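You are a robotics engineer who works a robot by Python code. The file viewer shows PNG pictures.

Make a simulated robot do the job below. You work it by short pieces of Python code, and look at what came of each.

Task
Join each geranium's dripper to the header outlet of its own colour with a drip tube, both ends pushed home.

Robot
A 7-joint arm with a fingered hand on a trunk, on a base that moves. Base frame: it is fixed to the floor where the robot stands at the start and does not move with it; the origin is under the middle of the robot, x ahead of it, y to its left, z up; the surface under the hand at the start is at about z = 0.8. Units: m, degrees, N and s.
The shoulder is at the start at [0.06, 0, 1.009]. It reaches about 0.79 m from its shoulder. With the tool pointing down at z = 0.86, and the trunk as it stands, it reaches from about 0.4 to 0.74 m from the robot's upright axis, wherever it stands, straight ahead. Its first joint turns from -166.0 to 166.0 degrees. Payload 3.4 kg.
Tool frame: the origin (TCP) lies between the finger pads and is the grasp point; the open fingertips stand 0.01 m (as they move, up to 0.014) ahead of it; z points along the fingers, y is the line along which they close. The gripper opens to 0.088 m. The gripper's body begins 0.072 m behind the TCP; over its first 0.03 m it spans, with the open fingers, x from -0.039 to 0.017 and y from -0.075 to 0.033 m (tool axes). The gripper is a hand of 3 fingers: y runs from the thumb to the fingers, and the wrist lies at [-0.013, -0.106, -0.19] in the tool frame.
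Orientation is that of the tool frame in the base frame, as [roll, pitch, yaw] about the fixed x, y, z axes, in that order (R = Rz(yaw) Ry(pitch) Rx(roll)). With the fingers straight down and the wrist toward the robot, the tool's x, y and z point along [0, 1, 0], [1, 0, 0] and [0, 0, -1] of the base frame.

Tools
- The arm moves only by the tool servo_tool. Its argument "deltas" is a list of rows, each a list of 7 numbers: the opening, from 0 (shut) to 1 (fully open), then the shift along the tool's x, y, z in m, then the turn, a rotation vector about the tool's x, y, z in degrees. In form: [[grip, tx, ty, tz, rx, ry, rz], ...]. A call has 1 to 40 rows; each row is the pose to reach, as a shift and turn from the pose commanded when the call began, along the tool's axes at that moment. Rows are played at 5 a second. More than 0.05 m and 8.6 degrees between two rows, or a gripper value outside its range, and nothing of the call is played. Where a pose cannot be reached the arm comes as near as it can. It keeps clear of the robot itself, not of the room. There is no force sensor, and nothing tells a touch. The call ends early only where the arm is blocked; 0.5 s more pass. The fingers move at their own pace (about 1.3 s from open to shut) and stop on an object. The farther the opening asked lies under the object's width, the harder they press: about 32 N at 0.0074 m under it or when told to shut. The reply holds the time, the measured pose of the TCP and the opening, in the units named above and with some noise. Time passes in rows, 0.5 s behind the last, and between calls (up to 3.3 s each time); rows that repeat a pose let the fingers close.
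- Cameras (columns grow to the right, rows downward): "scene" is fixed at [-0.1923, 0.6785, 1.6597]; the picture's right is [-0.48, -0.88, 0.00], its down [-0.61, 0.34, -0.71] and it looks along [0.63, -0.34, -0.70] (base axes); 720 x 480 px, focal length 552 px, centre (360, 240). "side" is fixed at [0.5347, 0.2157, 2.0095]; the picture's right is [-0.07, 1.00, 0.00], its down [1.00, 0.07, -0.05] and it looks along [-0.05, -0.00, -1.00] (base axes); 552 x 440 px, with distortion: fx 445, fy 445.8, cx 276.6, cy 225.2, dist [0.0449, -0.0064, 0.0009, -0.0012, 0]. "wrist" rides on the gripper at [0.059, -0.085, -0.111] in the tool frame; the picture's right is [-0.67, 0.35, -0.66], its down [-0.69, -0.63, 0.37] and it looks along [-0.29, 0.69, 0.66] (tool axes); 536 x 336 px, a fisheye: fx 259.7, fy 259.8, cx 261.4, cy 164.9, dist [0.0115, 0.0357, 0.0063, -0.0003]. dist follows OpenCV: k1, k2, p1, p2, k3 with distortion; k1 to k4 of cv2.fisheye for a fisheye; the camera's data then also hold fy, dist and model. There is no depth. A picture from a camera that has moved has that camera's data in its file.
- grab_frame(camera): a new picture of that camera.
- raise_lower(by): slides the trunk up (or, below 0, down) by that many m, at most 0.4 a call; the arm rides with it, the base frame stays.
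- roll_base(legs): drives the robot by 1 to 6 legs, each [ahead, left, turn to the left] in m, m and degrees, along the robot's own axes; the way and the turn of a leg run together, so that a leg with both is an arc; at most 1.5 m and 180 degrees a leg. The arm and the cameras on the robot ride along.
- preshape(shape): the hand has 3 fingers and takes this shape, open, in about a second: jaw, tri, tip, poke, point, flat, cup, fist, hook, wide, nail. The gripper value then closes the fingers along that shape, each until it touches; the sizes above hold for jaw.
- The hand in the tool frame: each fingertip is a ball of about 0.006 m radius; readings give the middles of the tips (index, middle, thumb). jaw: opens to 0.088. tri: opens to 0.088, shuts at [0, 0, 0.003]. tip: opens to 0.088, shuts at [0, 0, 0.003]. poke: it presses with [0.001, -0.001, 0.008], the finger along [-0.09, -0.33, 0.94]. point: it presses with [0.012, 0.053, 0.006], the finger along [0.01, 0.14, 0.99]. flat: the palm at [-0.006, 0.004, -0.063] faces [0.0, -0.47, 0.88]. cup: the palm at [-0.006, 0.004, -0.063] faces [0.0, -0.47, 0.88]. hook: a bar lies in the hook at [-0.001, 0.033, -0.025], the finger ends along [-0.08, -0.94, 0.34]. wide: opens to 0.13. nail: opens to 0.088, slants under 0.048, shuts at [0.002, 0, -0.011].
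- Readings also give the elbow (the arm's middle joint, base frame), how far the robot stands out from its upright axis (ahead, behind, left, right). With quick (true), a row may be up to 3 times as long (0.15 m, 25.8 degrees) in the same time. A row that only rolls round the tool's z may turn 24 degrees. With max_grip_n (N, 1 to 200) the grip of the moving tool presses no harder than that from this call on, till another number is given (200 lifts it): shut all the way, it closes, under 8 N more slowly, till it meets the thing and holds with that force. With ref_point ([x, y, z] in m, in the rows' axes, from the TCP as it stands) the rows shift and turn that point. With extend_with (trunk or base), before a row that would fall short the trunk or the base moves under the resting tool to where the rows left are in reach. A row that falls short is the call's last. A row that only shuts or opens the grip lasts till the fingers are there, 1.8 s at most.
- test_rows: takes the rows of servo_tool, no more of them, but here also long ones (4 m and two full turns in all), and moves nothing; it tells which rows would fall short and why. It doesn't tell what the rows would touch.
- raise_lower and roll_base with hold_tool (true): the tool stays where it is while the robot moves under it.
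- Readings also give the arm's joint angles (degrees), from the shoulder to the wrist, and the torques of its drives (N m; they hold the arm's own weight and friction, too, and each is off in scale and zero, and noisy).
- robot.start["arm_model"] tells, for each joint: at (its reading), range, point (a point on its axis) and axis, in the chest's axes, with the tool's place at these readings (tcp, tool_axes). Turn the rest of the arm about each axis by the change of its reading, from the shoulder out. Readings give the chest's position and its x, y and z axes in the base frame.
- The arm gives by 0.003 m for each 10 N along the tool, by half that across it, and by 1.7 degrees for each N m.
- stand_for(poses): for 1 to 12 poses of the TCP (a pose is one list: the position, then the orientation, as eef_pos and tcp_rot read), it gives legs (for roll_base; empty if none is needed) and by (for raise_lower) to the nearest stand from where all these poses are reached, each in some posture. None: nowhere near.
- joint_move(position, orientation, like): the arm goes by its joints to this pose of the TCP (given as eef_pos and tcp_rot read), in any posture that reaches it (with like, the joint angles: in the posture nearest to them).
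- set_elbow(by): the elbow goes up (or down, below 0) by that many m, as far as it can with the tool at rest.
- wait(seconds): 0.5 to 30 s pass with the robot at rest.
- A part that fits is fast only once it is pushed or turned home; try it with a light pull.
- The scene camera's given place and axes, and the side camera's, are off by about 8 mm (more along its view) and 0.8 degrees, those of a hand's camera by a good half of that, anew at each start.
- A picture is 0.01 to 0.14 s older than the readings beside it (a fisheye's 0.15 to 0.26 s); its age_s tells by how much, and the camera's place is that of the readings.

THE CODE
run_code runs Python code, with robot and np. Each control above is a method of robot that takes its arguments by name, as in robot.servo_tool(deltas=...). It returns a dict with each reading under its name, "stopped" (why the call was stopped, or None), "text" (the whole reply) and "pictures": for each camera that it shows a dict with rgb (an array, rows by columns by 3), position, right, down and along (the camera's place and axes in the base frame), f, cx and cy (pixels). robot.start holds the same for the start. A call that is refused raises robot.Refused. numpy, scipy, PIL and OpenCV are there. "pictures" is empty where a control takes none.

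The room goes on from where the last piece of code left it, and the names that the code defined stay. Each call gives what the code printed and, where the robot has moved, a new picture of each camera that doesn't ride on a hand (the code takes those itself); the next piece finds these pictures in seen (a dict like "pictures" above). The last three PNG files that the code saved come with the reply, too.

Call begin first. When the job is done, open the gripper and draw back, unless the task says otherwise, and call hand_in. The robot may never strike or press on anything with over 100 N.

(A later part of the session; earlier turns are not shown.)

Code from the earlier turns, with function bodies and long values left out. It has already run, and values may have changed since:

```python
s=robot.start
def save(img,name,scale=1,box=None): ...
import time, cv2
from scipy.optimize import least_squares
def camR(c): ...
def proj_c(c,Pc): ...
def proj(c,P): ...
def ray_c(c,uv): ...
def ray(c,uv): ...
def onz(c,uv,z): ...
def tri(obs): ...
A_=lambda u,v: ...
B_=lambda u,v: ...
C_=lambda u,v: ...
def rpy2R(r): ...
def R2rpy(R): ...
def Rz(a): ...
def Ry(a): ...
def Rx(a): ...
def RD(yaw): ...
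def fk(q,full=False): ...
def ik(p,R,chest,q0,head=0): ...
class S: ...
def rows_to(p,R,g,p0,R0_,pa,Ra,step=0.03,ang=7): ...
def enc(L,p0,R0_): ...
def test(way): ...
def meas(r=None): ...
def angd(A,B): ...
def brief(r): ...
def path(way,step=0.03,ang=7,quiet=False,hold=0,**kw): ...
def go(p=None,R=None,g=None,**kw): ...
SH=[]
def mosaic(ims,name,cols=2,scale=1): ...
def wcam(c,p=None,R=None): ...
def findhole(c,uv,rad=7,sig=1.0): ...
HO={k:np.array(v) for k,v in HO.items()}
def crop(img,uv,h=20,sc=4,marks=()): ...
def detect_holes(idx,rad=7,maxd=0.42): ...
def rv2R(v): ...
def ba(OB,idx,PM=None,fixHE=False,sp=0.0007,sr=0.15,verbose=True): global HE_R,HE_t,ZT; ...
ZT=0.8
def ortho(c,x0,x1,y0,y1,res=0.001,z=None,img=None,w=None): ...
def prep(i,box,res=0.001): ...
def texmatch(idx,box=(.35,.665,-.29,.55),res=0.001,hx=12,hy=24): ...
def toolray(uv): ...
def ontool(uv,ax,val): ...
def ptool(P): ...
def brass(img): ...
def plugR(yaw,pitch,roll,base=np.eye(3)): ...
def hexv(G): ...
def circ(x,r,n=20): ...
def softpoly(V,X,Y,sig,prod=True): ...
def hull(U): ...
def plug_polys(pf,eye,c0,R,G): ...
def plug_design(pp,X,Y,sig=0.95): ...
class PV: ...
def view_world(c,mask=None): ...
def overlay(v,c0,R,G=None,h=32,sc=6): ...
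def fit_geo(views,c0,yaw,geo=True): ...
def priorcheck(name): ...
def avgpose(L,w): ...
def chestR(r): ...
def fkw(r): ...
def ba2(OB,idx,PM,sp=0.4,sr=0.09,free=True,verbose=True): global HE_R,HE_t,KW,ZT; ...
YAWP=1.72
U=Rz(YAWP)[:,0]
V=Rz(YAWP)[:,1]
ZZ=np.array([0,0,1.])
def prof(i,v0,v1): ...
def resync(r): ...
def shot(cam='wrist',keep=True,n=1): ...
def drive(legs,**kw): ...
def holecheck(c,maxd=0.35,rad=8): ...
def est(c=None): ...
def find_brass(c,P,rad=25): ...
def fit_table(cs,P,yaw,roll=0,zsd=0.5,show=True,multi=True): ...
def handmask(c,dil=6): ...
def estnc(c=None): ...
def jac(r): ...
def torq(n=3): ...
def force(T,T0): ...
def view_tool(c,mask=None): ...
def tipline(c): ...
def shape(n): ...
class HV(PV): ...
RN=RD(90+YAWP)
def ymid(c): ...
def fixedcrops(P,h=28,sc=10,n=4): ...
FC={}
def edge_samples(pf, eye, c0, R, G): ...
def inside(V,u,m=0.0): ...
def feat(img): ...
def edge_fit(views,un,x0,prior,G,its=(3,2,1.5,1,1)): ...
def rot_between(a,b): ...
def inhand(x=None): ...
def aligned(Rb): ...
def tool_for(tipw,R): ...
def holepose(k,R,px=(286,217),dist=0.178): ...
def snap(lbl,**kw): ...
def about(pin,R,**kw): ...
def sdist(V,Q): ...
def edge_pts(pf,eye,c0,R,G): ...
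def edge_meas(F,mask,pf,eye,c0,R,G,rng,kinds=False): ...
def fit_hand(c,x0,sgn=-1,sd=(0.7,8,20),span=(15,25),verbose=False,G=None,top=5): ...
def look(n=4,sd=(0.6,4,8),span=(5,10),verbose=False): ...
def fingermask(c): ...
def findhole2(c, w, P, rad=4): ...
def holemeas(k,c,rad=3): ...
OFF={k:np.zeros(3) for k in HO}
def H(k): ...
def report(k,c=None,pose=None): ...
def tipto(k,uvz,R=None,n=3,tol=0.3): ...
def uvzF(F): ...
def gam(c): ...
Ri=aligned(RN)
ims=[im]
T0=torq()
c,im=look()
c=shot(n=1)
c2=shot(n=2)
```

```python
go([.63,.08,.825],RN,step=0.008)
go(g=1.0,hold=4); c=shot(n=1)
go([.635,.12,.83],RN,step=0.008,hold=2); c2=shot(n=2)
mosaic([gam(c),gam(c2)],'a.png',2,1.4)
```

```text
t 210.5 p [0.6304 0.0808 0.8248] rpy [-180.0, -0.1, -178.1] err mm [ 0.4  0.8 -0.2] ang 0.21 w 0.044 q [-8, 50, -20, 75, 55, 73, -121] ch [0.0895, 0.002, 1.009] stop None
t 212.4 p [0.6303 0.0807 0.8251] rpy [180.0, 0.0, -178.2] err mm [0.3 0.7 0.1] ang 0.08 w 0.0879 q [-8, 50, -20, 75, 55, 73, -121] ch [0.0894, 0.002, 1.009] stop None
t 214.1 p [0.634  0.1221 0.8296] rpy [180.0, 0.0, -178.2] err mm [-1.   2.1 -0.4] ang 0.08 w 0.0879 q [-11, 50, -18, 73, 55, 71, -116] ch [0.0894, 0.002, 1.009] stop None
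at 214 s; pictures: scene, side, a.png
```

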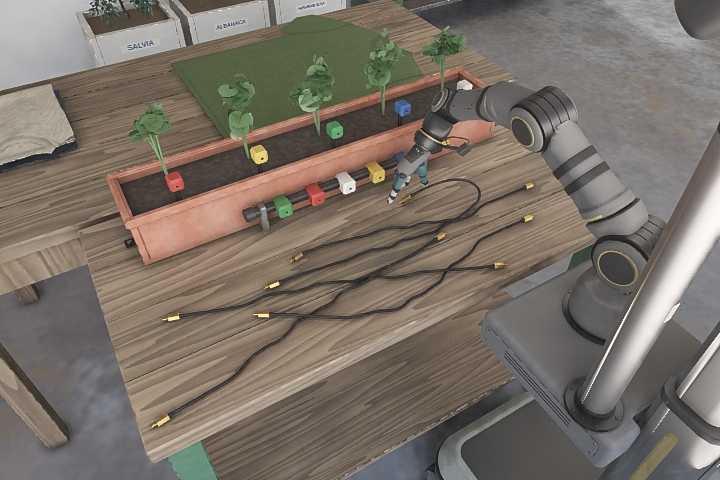

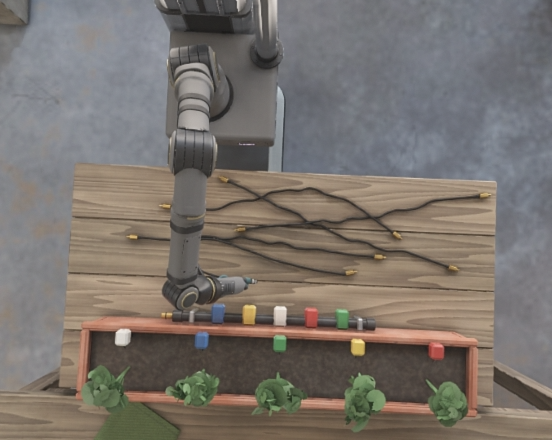

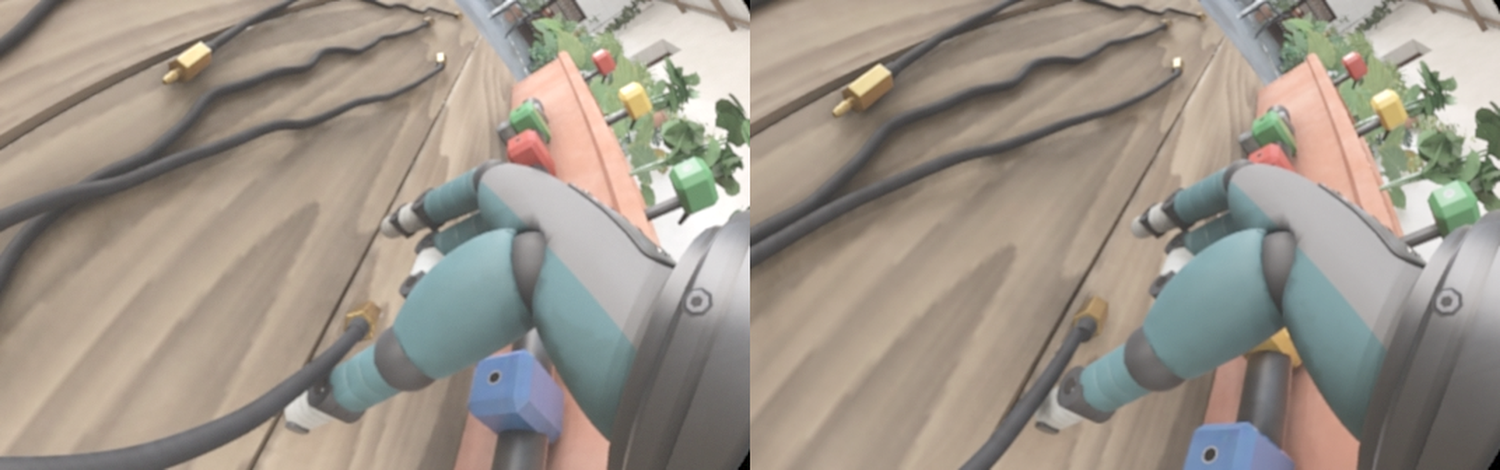

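```python
go([.635,.11,.90],RN,step=0.01)
go([.50,-.22,1.0],RD(20),hold=1)
sc=shot('scene',n=3); sd=shot('side',n=3)
# correspondences from start pictures
sc0=s['pictures']['scene']; sd0=s['pictures']['side']
def plugcen(c,uv,r=7):
    f=c['rgb'].astype(float); b=np.clip((f[...,1]-f[...,2])-28,0,25); yy,xx=np.mgrid[:f.shape[0],:f.shape[1]]
    for _ in range(3):
        w=b*((xx-uv[0])**2+(yy-uv[1])**2<r*r); uv=np.array([(w*xx).sum(),(w*yy).sum()])/w.sum()
    return uv
pts=[];uvs=[]
for n,a in [('Hg',(530,487)),('Hr',(628,451)),('Hw',(721,416)),('Hy',(810,382)),('Hb',(896,349)),('Dr',(201,409)),('Dy',(456,325)),('Dg',(684,251)),('Db',(889,184)),('Dw',(1076,122))]:
    h=findhole(sc0,A_(*a),1.5,0.6); h=np.array(A_(*a)) if h is None or np.linalg.norm(h-A_(*a))>1 else h; pts.append(HO[n]); uvs.append(h)
PL={}
for n,P,yaw,ii_ in [('A1',[.6016,-.257],-88,[0]),('B1',[.537,-.168],-88,[2]),('C1',[.447,-.088],-88,[1]),('D1',[.365,.065],-115,[6]),('E1',[.4965,.123],-79,[9])]:
    c_,y_,R_,_=fit_table([SH[i] for i in ii_],P,yaw,multi=False); PL[n]=c_+R_[:,0]*0.002
def calib(c,pts,uvs):
    def mk(x):
        d=dict(c); R=camR(c)@rv2R(x[3:]*1e-3); d['position']=c['position']+x[:3]*1e-3; d['right'],d['down'],d['along']=R.T; return d
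    r=least_squares(lambda x:np.r_[(proj(mk(x),np.array(pts))-np.array(uvs)).ravel()/0.3,x[:3]/10,x[3:]/14],np.zeros(6)); print(np.round(r.x,1),np.round(r.fun[:-6]*.3,1)); return mk(r.x)
for n,a in [('A1',(1293,333)),('B1',(1258,408)),('C1',(1255,505)),('D1',(1167,647)),('E1',(993,559))]: pts.append(PL[n]); uvs.append(plugcen(sc0,A_(*a)))
FC['scene']=calib(sc0,pts,uvs)
pts=[];uvs=[]
for n,b_ in [('A1',(138,325)),('B1',(248,261)),('C1',(347,168)),('D1',(522,87)),('E1',(572,237))]: pts.append(PL[n]); uvs.append(plugcen(sd0,B_(*b_)))
for b_,a in [((880,363),A_(588,613)),((987,321),A_(490,703)),((1041,255),(140+490/4,220+377/4)),((1210,353),(140+133/4,220+390/4)),((1303,135),(140+88/4,220+803/4))]:
    P=onz(FC['scene'],plugcen(sc0,a),ZT+.0056); print(P); pts.append(P); uvs.append(plugcen(sd0,B_(*b_)))
FC['side']=calib(sd0,pts,uvs)
def topmap(c,name=None,z=None,box=(.30,.78,-.36,.84),res=0.0008):
    o,_=ortho(c,*box,res=res,z=z or ZT+0.004,w=FC[c['cam']]); o=np.ascontiguousarray(o)
    for x in np.arange(.3,.81,.1): cv2.putText(o,f'{x:.1f}',(0,int((x-box[0])/res)+5),0,0.45,(255,255,0),1)
    for y in np.arange(-.3,.81,.1):
        cv2.putText(o,f'{y:.1f}',(int((y-box[2])/res)-12,12),0,0.45,(255,255,0),1)
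        for x in np.arange(.3,.81,.1): cv2.circle(o,(int((y-box[2])/res),int((x-box[0])/res)),1,(0,255,255),-1)
    if name: save(o,name)
    return o
mosaic([topmap(sd),topmap(sc)],'a.png',1)
```

```text
t 216.2 p [0.6319 0.1091 0.9002] rpy [180.0, 0.0, -178.2] err mm [-3.1 -0.9  0.2] ang 0.08 w 0.0879 q [-12, 44, -22, 71, 53, 79, -111] ch [0.0893, 0.002, 1.0088] stop None
t 219.9 p [ 0.4989 -0.2189  0.9989] rpy [-179.9, 0.2, 110.0] err mm [-1.1  1.1 -1.1] ang 0.22 w 0.0879 q [5, 11, -48, 103, 48, 64, -89] ch [0.0888, 0.0016, 1.0097] stop None
plug [ 0.6025 -0.256   0.8065] yaw -89.5 pitch -0.2 roll -1.3 cost 0.0199
plug [ 0.5383 -0.1632  0.8066] yaw -89.1 pitch 2.1 roll 0.3 cost 0.0293
plug [ 0.4493 -0.0831  0.8065] yaw -91.7 pitch 0.1 roll 0.3 cost 0.0311
plug [0.3635 0.0669 0.8066] yaw -109.4 pitch 0.6 roll -3.7 cost 0.0244
plug [0.4968 0.123  0.8066] yaw -78.9 pitch 0.3 roll -3.0 cost 0.0354
[ -8.4   1.4 -16.1   7.2 -19.1   4.7] [-0.1  0.1  0.1 -0.1 -0.  -0.   0.3 -0.1  0.4 -0.  -0.   0.2  0.  -0.  -0.  -0.1 -0.  -0.1  0.1  0.   0.1  0.1 -0.3  0.  -0.3 -0.2  0.5  0.4 -0.6 -0.2]
[0.5884 0.4034 0.8065]
[0.5418 0.4963 0.8065]
[0.4803 0.5432 0.8065]
[0.5577 0.6978 0.8065]
[0.3532 0.7672 0.8065]
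[-3.   1.5 -2.9 -4.2  3.3 -6.3] [-0.1  0.   0.2  0.1 -0.1 -0.   0.3 -0.5  0.5  0.3 -0.6  0.4 -0.6 -0.2  0.6  0.   0.4  0.6 -0.5 -0.6]
at 220 s; pictures: scene, side, a.png
```

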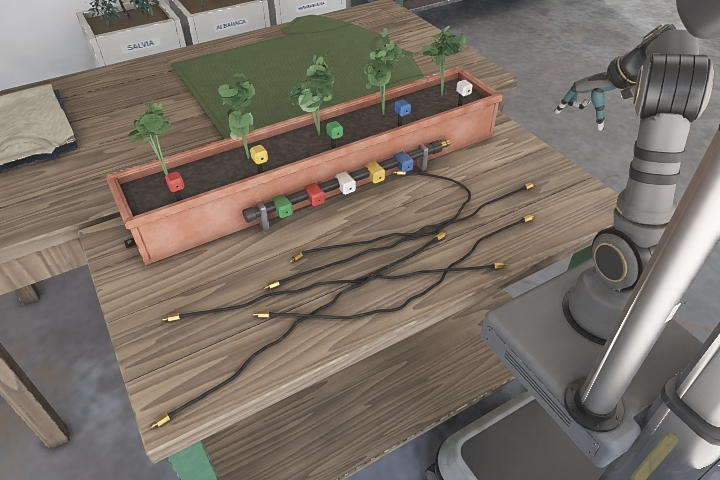

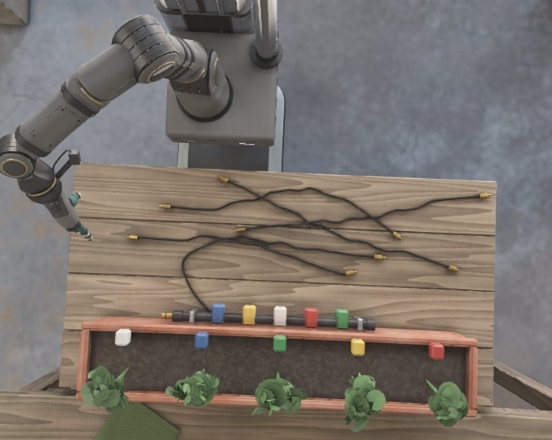

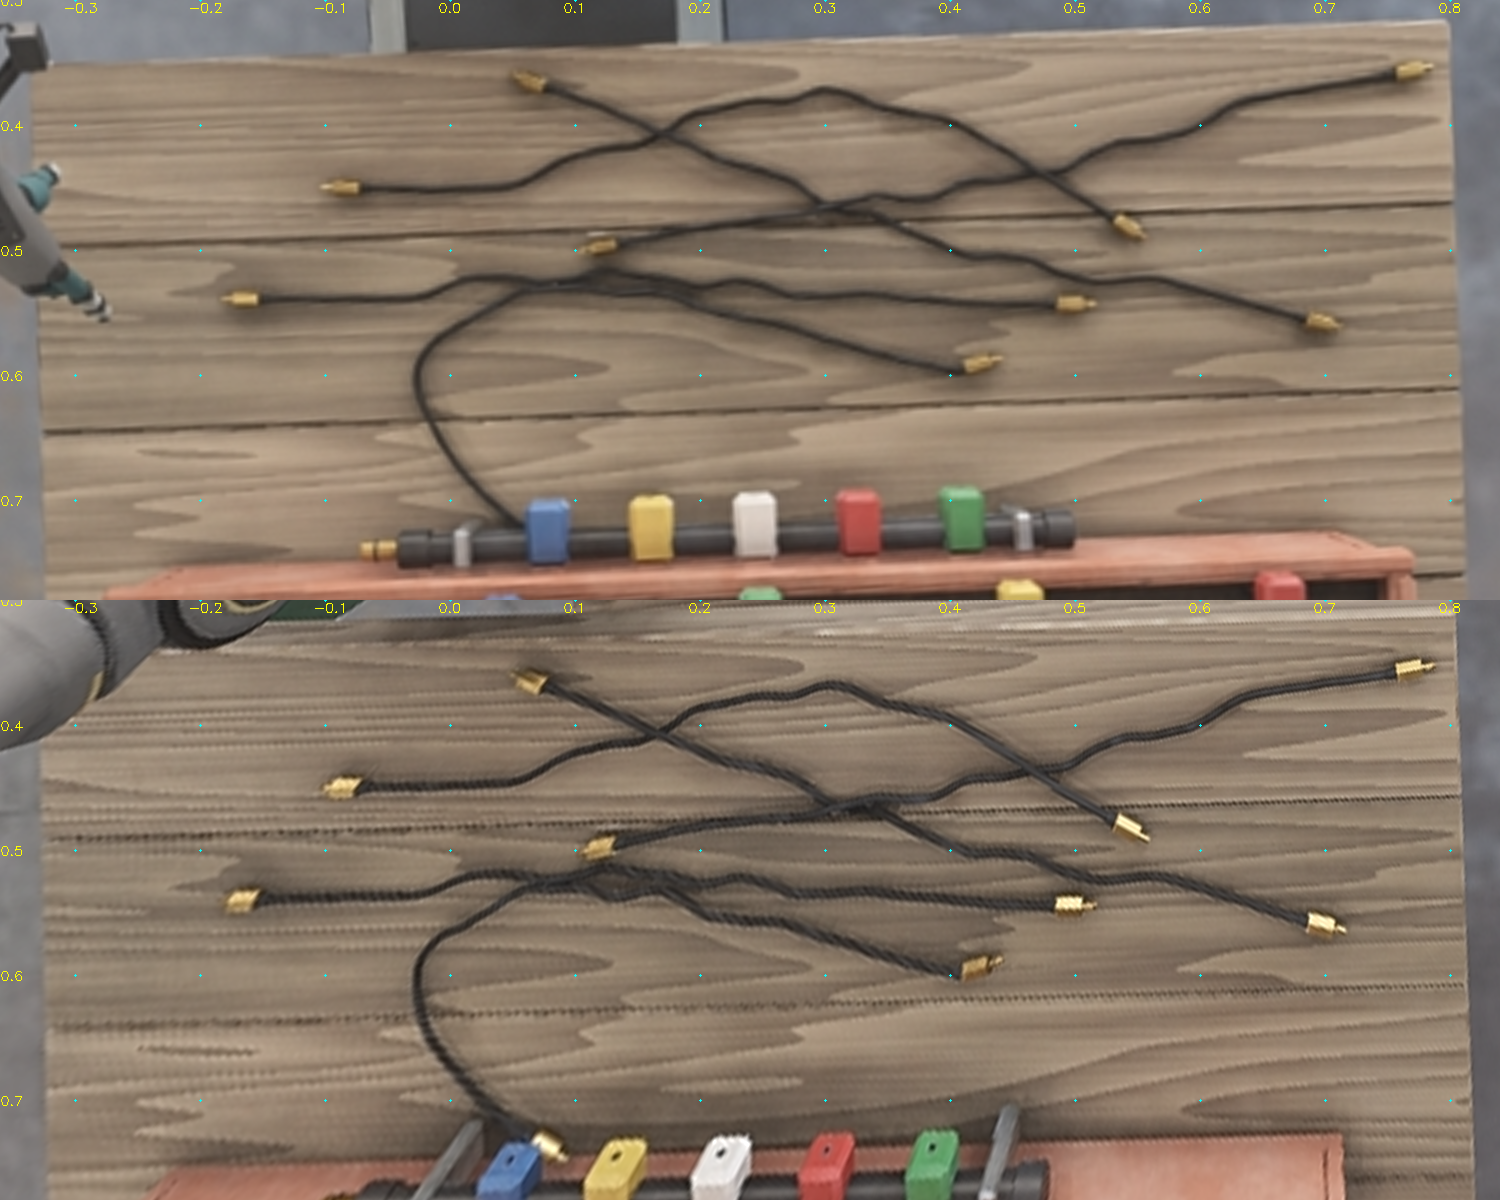

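```python
def approach_plug(P,yaw,sgn,g=0.3,zt=0.0,lean=0,multi=False):
    # hover and measure; zt = tips' z in the tool
    R=RD(yaw+(90 if sgn<0 else -90)); P=np.array([P[0],P[1],ZT+.0056])
    go(P+[0,0,0.032+zt]-0.012*R[:,0],R,g,hold=2,quiet=True); c=shot(n=2)
    pc,py,pR,ims=fit_table([c],P,yaw,multi=multi); return pc,py,ims[0]
shape('jaw'); go([.53,-.17,.9],RD(0),0.3)
pc,py,im0=approach_plug(PL['B1'],-89,-1,zt=0.003)
Rg=RD(py+90); pg=pc+0.002*Rg[:,0]+0.001*Rg[:,1]
go([pg[0],pg[1],.818],Rg,0.2,hold=2); T0=torq(2)
for z in np.arange(.811,.804,-0.001):
    go([pg[0],pg[1],z],Rg,quiet=True); T=torq(1); p,R=estnc(); F=force(T,T0)
    print(round(z,4),np.round((p-S.p)*1e3,1),'F',np.round(F,1),S.last['fingertips'])
    if F[2]>6: break
ims=[]; cs=[snap('open')]
go(g=0.0,max_grip_n=6,hold=3); print('F',force(np.array(S.last['joint torques']),T0)); cs.append(snap('shut'))
go(S.p+[0,0,.006],step=0.003,quiet=True); cs.append(snap('up 6'))
go(S.p+[0,0,.015],step=0.005,quiet=True); cs.append(snap('up 21'))
S.last=robot.wait(seconds=5); cs.append(snap('wait 5'))
mosaic(ims,'a.png',3)
```

```text
t 222.2 p [ 0.5289 -0.1666  0.899 ] rpy [-179.8, 0.3, 89.9] err mm [-1.1  3.4 -1. ] ang 0.37 w 0.0289 q [-4, 10, -41, 122, 59, 30, -80] ch [0.0889, 0.0017, 1.0097] stop None
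plug [ 0.5365 -0.1629  0.8065] yaw -87.2 pitch 3.4 roll -1.0 cost 0.0292
t 224.3 p [ 0.5393 -0.16    0.8179] rpy [180.0, 0.1, 92.6] err mm [ 1.9  0.8 -0.1] ang 0.22 w 0.0175 q [3, 25, -34, 123, 89, 32, -110] ch [0.089, 0.0023, 1.0083] stop None
0.811 [ 1.5  1.4 -0. ] F [ 0.5 -0.1 -0.6] [[0.005, 0.0149, 0.0029], [-0.009, 0.015, 0.0031], [0.0003, -0.0154, 0.0019]]
0.81 [0.5 1.  0.5] F [ 1.1 -0.3  0.6] [[0.005, 0.0149, 0.0029], [-0.009, 0.015, 0.0031], [0.0003, -0.0154, 0.0019]]
0.809 [0.2 1.  1. ] F [0.3 0.5 4.8] [[0.0046, 0.0139, 0.0037], [-0.009, 0.015, 0.0031], [0.0003, -0.0154, 0.0019]]
0.808 [0.1 0.6 2.1] F [0.1 0.8 7.9] [[0.0058, 0.0141, 0.0043], [-0.009, 0.015, 0.0031], [-0.0002, -0.0155, 0.0026]]
open 0.0172 [[5.8, 14.1, 4.3], [-0.2, -15.5, 2.6]]
t 231.0 p [ 0.5376 -0.1597  0.8106] rpy [-179.8, 0.1, 92.6] err mm [0.2 1.1 2.6] ang 0.29 w 0.007 q [4, 26, -33, 123, 91, 32, -111] ch [0.0873, 0.0017, 1.0082] stop None
F [-4.1438  0.7763 10.046 ]
shut 0.007 [[4.5, 7.9, 3.5], [-0.2, -13.9, 2.7]]
up 6 0.0062 [[4.8, 5.7, 3.4], [1.2, -8.3, 1.9]]
up 21 0.0001 [[5.6, 3.1, 3.6], [0.7, -6.9, 3.6]]
wait 5 0.0001 [[4.0, 0.8, 3.2], [-0.9, -4.8, 2.9]]
at 238 s; pictures: scene, side, a.png
```

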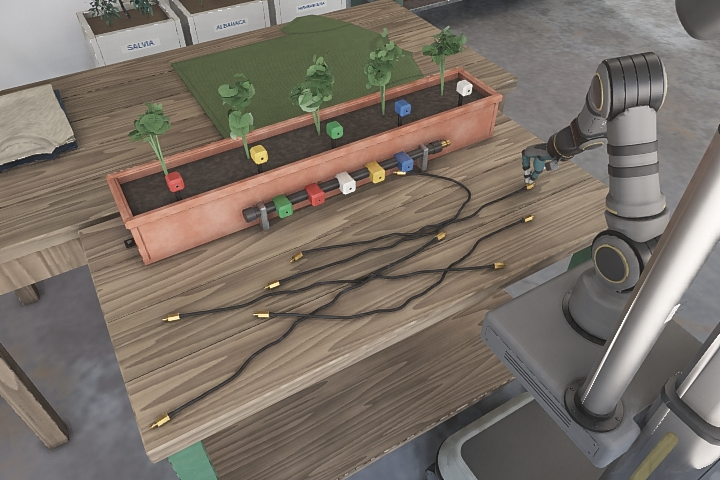

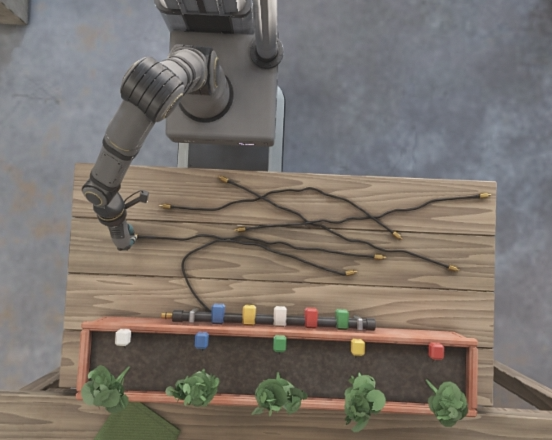

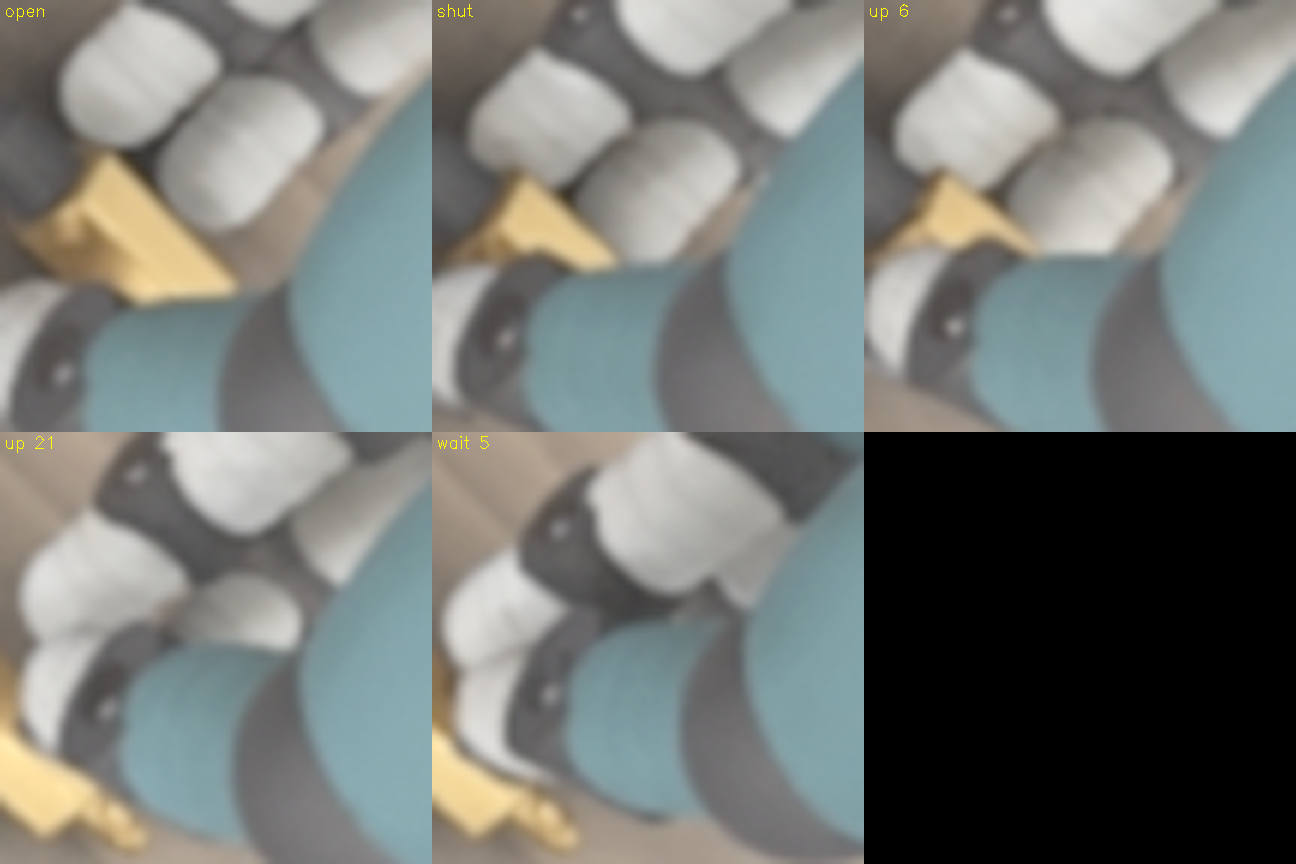

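```python
PIN=np.array([.002,-.0008,-.011])
def handR(yaw,sgn,lean=0,roll=0): return RD(yaw+(90 if sgn<0 else -90))@Ry(sgn*lean)
def hover(P,yaw,sgn,lean=0,h=0.03,multi=True,g=0.27):
    R=handR(yaw,sgn,lean); P=np.array([P[0],P[1],ZT+.0056]); S.sgn=sgn; S.lean=lean
    go(P+[0,0,h]-R@(PIN+[0.012,0,0]),R,g,hold=2,quiet=True); c=shot(n=2)
    pc,py,pR,ims=fit_table([c],P,yaw,multi=multi); S.pc,S.py=pc,py
    if abs(py-yaw)>5 or np.linalg.norm(pc-P)>0.006: return hover(pc,py,sgn,lean,h,False,g)
    return ims[0],c
def pick(back=0.001,N=5,Fd=1.5,g=0.25):
    R=handR(S.py,S.sgn,S.lean); a=Rz(S.py)[:,0]; tgt=S.pc-a*back; tgt[2]=ZT+0.0065
    go(tgt+[0,0,.012]-R@PIN,R,g,quiet=True); go(tgt+[0,0,.003]-R@PIN,R,step=0.004,hold=1,quiet=True)
    p,Rm=estnc(); e=tgt+[0,0,.003]-(p+Rm@PIN); go(S.p+e*0.7,quiet=True); T0=torq(2)
    for i in range(9):
        go(S.p-[0,0,.001],quiet=True); F=force(torq(1),T0); p,Rm=estnc()
        if F[2]>Fd: break
    print('down: pinch height mm',round(((p+Rm@PIN)[2]-ZT)*1e3,1),'F',np.round(F,1),'xy err',np.round((p+Rm@PIN-tgt)[:2]*1e3,1)); S.c0=shot(n=2)
    go(g=0.0,max_grip_n=N,hold=2,quiet=True); S.tpick=S.last['t']
    go(S.p+[0,0,.012],step=0.005,quiet=True)
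    ca=np.cos(np.radians(S.lean)); sa=np.sin(np.radians(S.lean))
    S.x=np.array([2.5+S.sgn*back*1e3*ca,-1.7,-11.3+back*1e3*sa,0,-S.lean,0]); c,im=look(span=(5,10)); print('width',c['width']); return im
go([.53,-.15,.92],RD(0),0.5); shape('nail'); go([.52,0.0,.95],RD(0),0.27)
drive([[0.0,0.48,0]])
im0,c=hover([.59,.423],105,1,lean=10); save(gam(c),'b.png',2); save(im0,'a.png')
```

```text
t 241.4 p [ 0.5312 -0.1482  0.9198] rpy [-179.7, 0.0, 90.0] err mm [ 1.2  1.8 -0.2] ang 0.3 w 0.0429 q [-9, 5, -43, 122, 48, 29, -68] ch [0.0895, 0.0016, 1.0091] stop None
t 244.1 p [0.5218 0.0021 0.9489] rpy [-179.7, 0.1, 90.1] err mm [ 1.8  2.1 -1.1] ang 0.33 w 0.0239 q [-9, -11, -13, 132, -3, 22, 0] ch [0.0894, 0.0017, 1.0091] stop None
base [0.0777, 0.4952, 1.6] chest [0.0745, 0.4948, 1.0088] [-0.03 -0.03  1.46] tcp [0.5077 0.4932 0.9498] [-179.85    0.04   89.86] fk-meas [-0.8  0.6  1.2]
plug [0.5926 0.4213 0.8065] yaw 107.2 pitch -2.0 roll 5.0 cost 0.0281
at 250 s; pictures: scene, side, b.png, a.png
```

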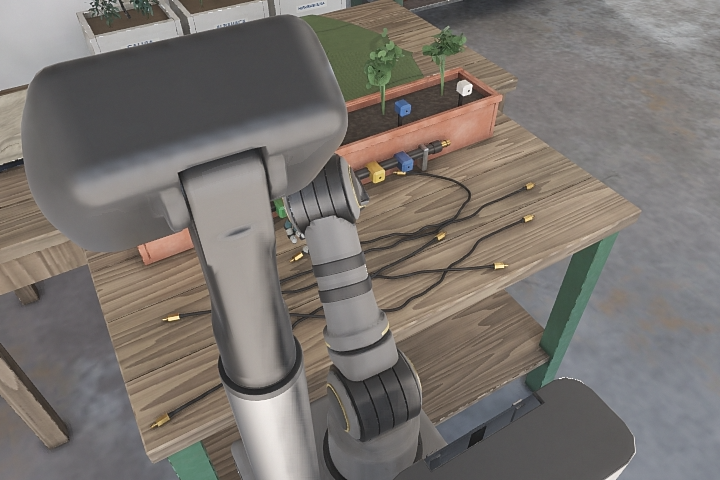

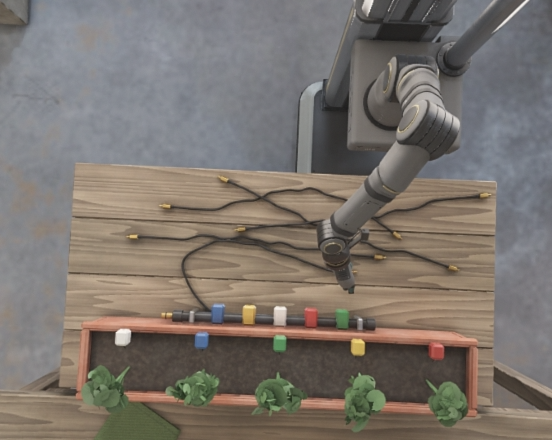

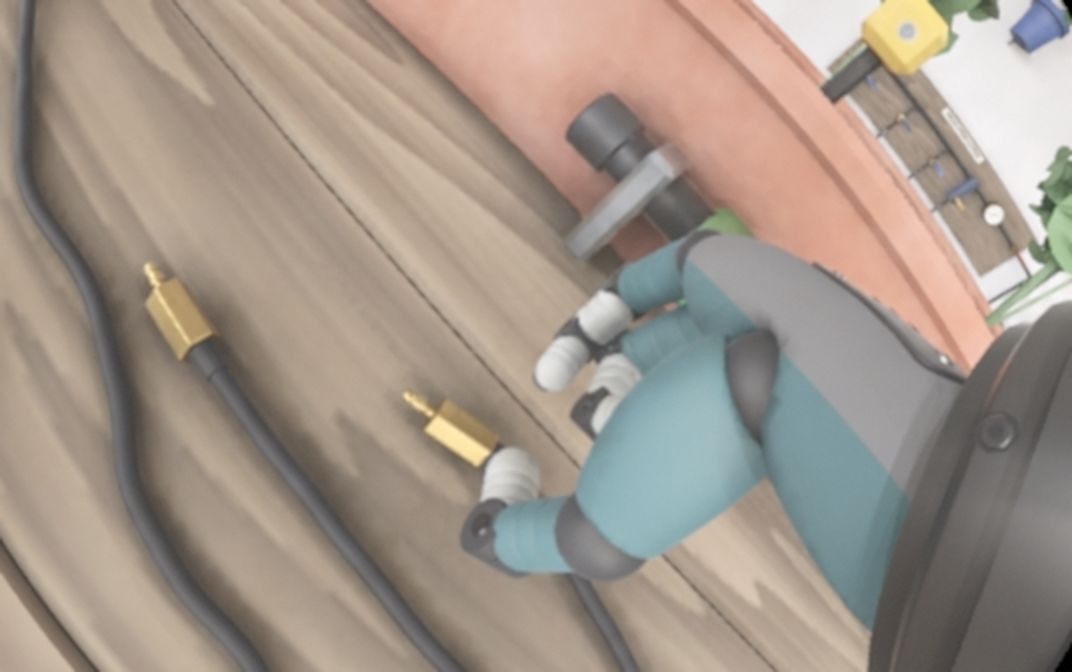

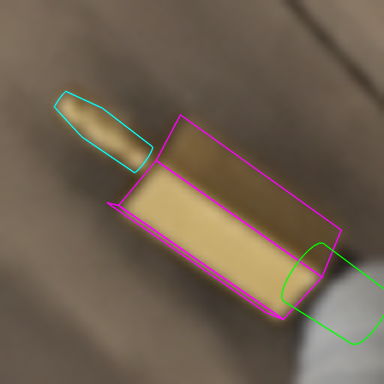

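```python
ims=[pick()]
def pinpos(): return S.p+S.R@PIN
def pinto(P,R): return (np.array(P,float)-R@PIN,R)
R1=handR(88,1,10)
path([pinto([.60,.50,.83],R1),pinto([.605,.60,.83],R1)],step=0.012,ang=4); c,im=look(); ims.append(im)
path([pinto([.61,.74,.825],R1)],step=0.012,ang=4); c,im=look(); ims.append(im)
sd=shot('side'); topmap(sd,'b.png'); mosaic(ims,'a.png',4)
```

```text
down: pinch height mm 6.0 F [-0.3 -0.5  3. ] xy err [-1.2  0.7]
in hand [  3.5  -1.5 -12.3  -2.8  -5.2  49.6] tip [ 24.3  -2.6 -10.4] +- [0.1 0.  0.2] px [233.2 184.1] score 28.5
width 0.0092
t 263.7 p [0.6058 0.5996 0.8179] rpy [-180.0, -10.0, 88.0] err mm [ 0.  -0.3 -0.9] ang 0.0 w 0.0091 q [-19, 27, -12, 115, 89, 5, -70] ch [0.0749, 0.4949, 1.0088] stop None
in hand [  3.5  -1.6 -12.4  -2.9  -4.6  50.1] tip [ 24.3  -2.6 -10.8] +- [0. 0. 0.] px [233.6 184. ] score 27.2
t 267.3 p [0.6121 0.7391 0.8116] rpy [-180.0, -10.0, 88.0] err mm [ 1.3 -0.8 -2.2] ang 0.0 w 0.0086 q [-62, 45, -44, 101, 64, 14, -14] ch [0.0748, 0.4953, 1.0088] stop None
in hand [  3.   -1.4 -11.3  -2.5  -4.   48.5] tip [23.9 -2.3 -9.9] +- [0. 0. 0.] px [233.4 184.8] score 22.5
at 267 s; pictures: scene, side, b.png, a.png
```

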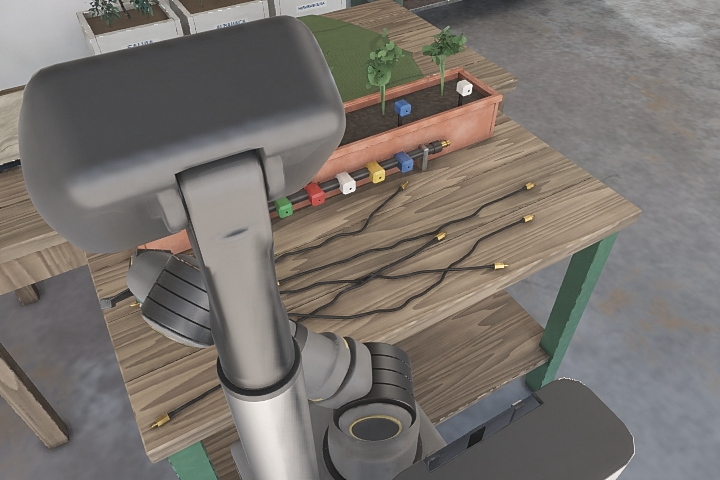

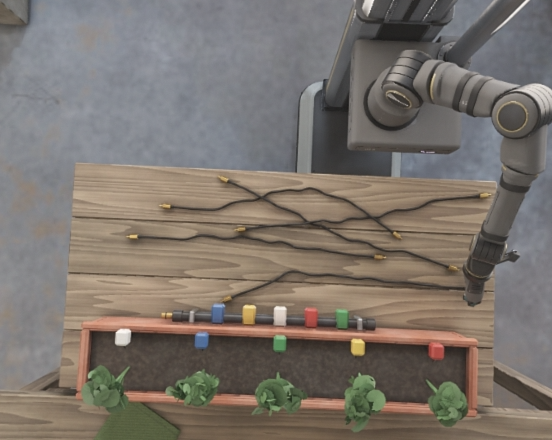

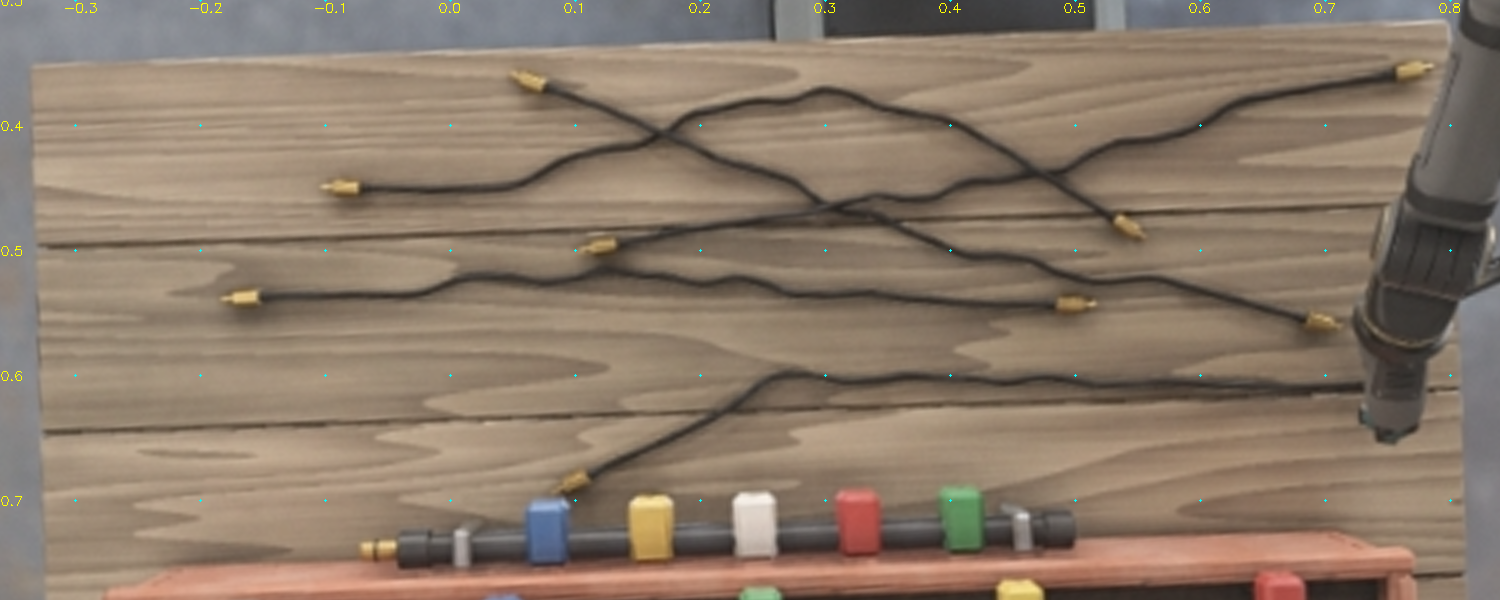

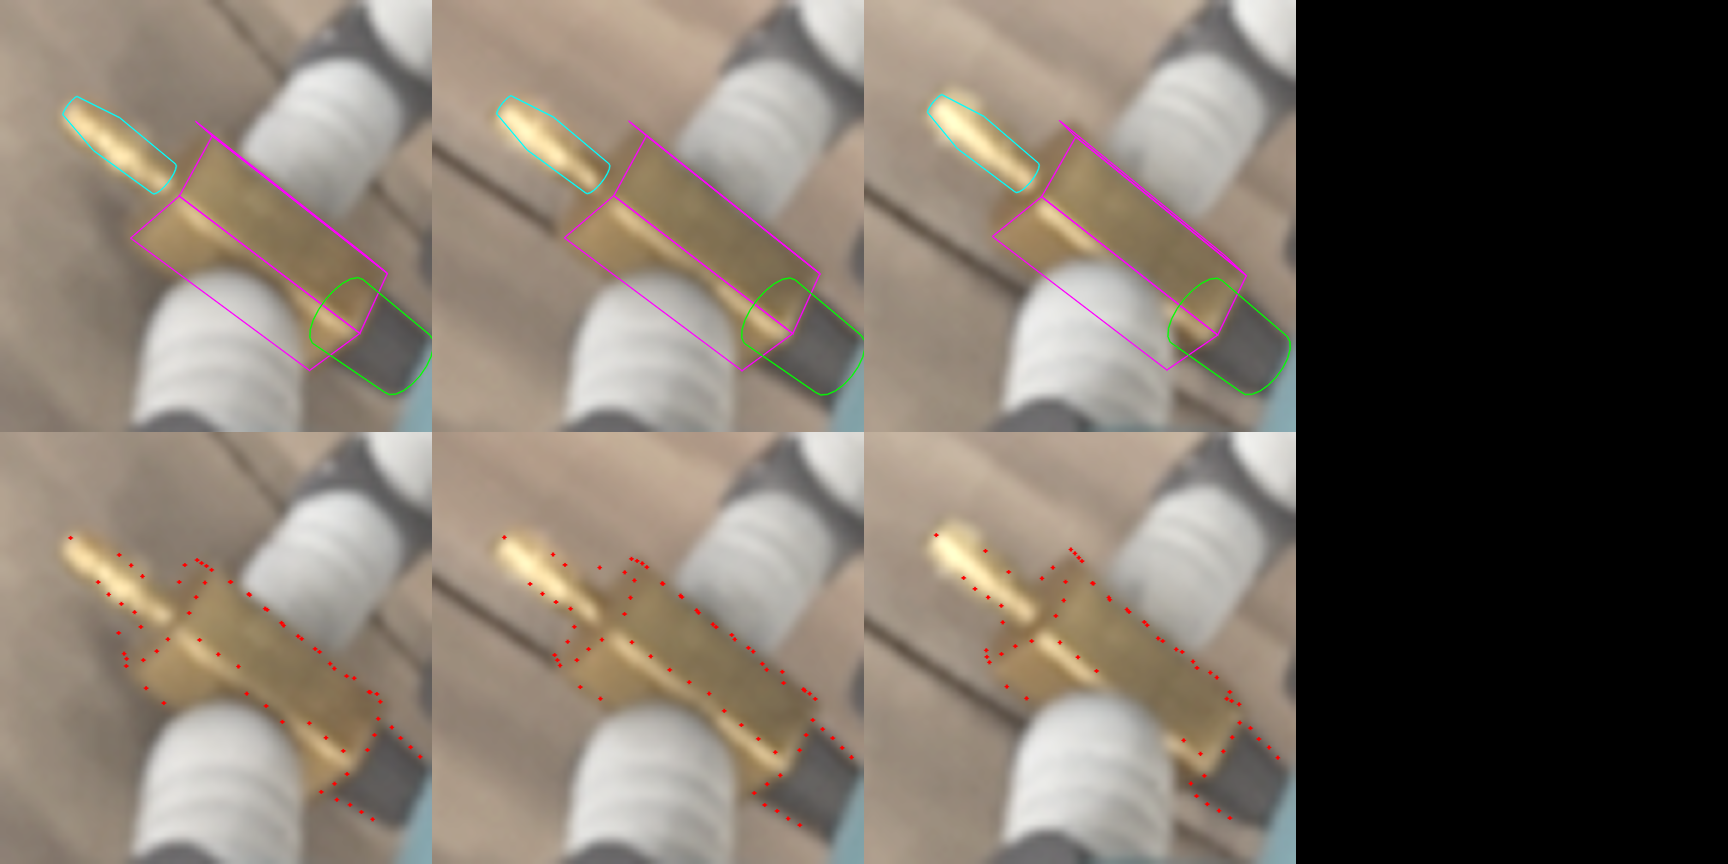

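```python
def trunk(by,**kw):
    r=robot.raise_lower(by=by,**kw); resync(r); print('chest',r['chest position'],r['stopped'],r['trunk travel left (down, up)']); return r
def drive(legs,**kw):
    r=robot.roll_base(legs=legs,**kw); resync(r)
    if r['stopped']: print('!!',r['text'])
    P=np.array(r['chest position']); print('base',r['robot x, y, heading'],'chest',P,np.round(R2rpy(chestR(r)),2),'shelf gap',round((np.array([.326+.03,.495,0])-P)@U-.246,4),'tcp',S.p,np.round(R2rpy(S.R),2)); return r
trunk(0.10); drive([[0.008,0.11,0.2]]); c,im=look(); ims=[im]
print(test([pinto([.62,.70,.96],handR(45,1,8)),pinto([.65,.61,.97],handR(YAWP,1,5)),pinto([.72,.603,.971],handR(YAWP,1,5))])[:300])
sd=shot('side'); topmap(sd,'b.png'); mosaic(ims,'a.png',4)
```

```text
chest [0.0758, 0.496, 1.108] None [-0.582, 0.008]
base [0.0782, 0.6002, 1.8] chest [0.0817 0.6064 1.1072] [-0.08 -0.01  1.74] shelf gap 0.0248 tcp [0.616  0.8516 0.9115] [179.99  -9.99  88.32]
in hand [  3.2  -1.3 -11.3  -1.8   2.7  46.9] tip [ 24.1  -1.9 -12.3] +- [0. 0. 0.] px [236.3 182.6] score 26.8
every row is in reach
fingertips at the last pose, as now bent (base frame): [[0.721, 0.593, 0.971], [0.707, 0.603, 1.007], [0.719, 0.614, 0.972]]
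at 272 s; pictures: scene, side, b.png, a.png
```

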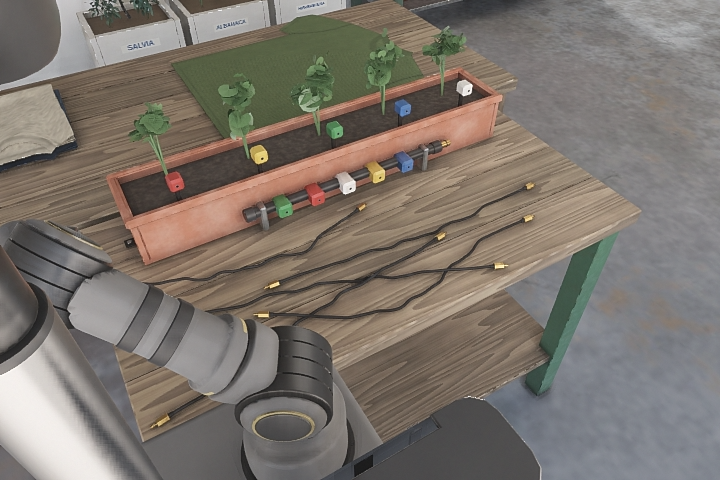

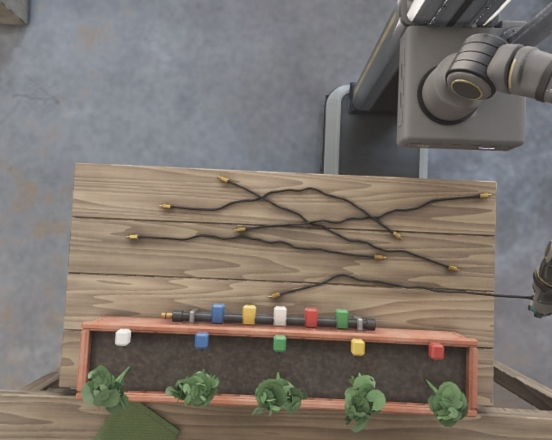

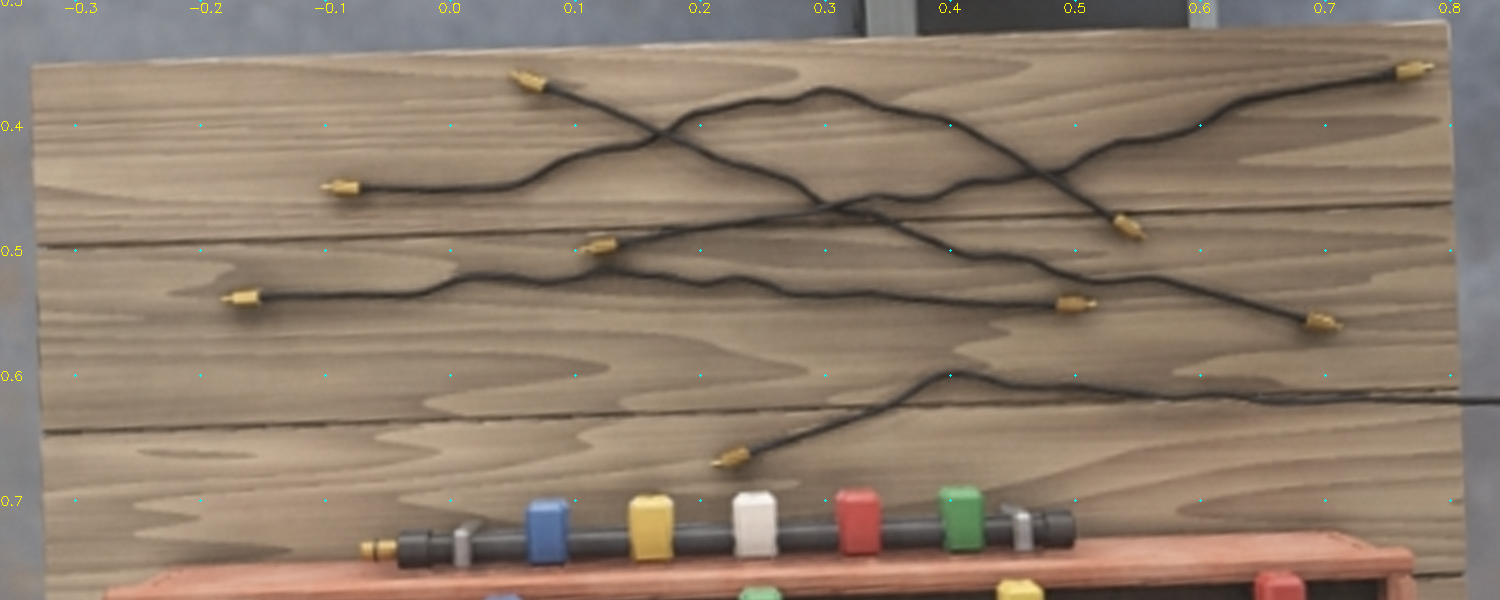

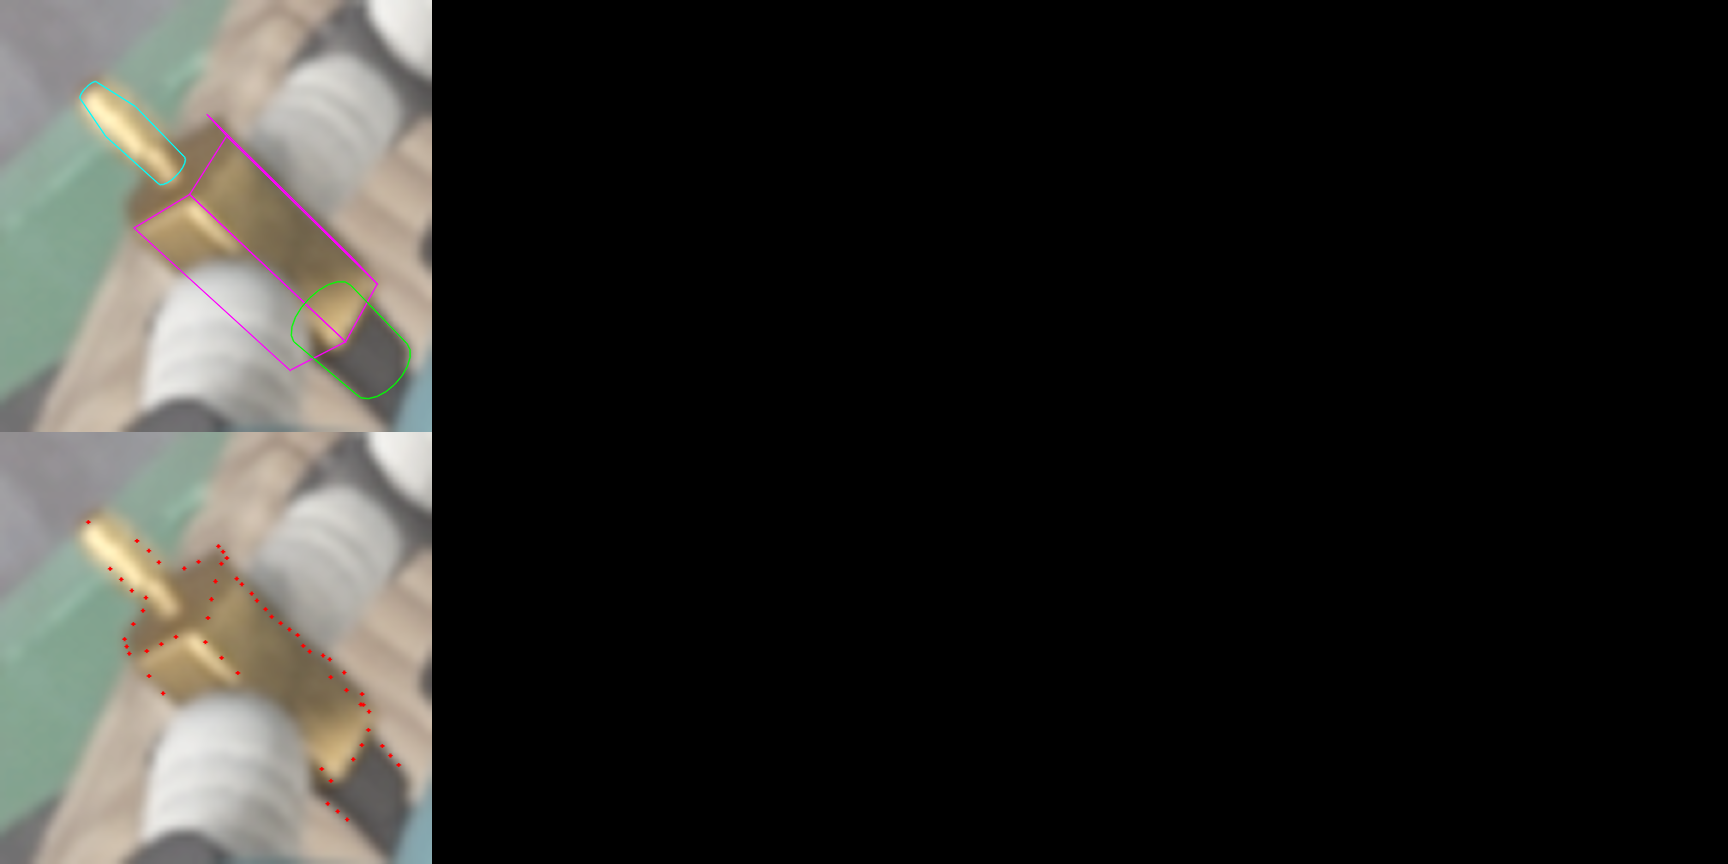

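```python
ims=[]; hs=[]; fr=[]
path([pinto([.56,.92,.93],handR(80,1,5))],step=0.025,ang=5,quiet=True)
for P,yw in (([.60,.74,.96],55),([.62,.66,.97],30),([.62,.62,.97],5)):
    path([pinto(P,handR(yw,1,3))],step=0.025,ang=5,hold=1); c,im=look(); ims.append(im)
    uv,X=holemeas('Dr',c,4); hs.append((wcam(c),uv)); fr.append(crop(c['rgb'],uv,24,9,[(uv,(255,0,255))]))
print(tri(hs),HO['Dr'])
mosaic(ims,'a.png',4); mosaic(fr,'b.png',3); save(gam(c),'c.png',2)
```

```text
t 275.2 p [0.5949 0.7378 0.9487] rpy [-179.9, -3.1, 55.1] err mm [-4.9 -0.6 -0.2] ang 0.18 w 0.0086 q [-82, 61, -77, 107, 50, 36, 29] ch [0.0811, 0.6051, 1.1069] stop None
in hand [  3.7  -1.6 -12.5  -1.   15.2  41.4] tip [ 23.9  -1.9 -18. ] +- [0.  0.1 0.1] px [243.3 179.1] score 24.5
Dr hole seen minus model v,z mm [-0.21  2.22] contrast 0.43 r 1.9
t 278.3 p [0.6171 0.6582 0.9571] rpy [-179.9, -2.9, 29.9] err mm [-2.1 -0.4 -1.8] ang 0.17 w 0.0086 q [-70, 71, -83, 99, 48, 51, 48] ch [0.0816, 0.6053, 1.1096] stop None
in hand [  3.7  -1.6 -12.8   1.6  20.6  37. ] tip [ 23.3  -1.  -20.2] +- [0. 0. 0.] px [247.6 177.3] score 26.2
Dr hole seen minus model v,z mm [-3.67  2.51] contrast 0.61 r 2.0
t 279.6 p [0.618  0.6176 0.961 ] rpy [179.8, -3.1, 4.8] err mm [-0.7 -1.5  2.1] ang 0.31 w 0.0085 q [-61, 78, -86, 88, 45, 68, 70] ch [0.0817, 0.6052, 1.1099] stop None
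in hand [  4.   -1.9 -13.1   0.2  18.9  34.4] tip [ 23.8  -1.8 -19.9] +- [0. 0. 0.] px [245.9 177.7] score 25.5
Dr hole seen minus model v,z mm [5.82 4.48] contrast 0.01 r 1.6
(array([0.727 , 0.6058, 0.9755]), [array([ 0.3, -0.8]), array([-3.5, -0.5]), array([5.2, 0.7])]) [0.7287 0.603  0.9714]
at 280 s; pictures: scene, side, a.png, b.png, c.png
```

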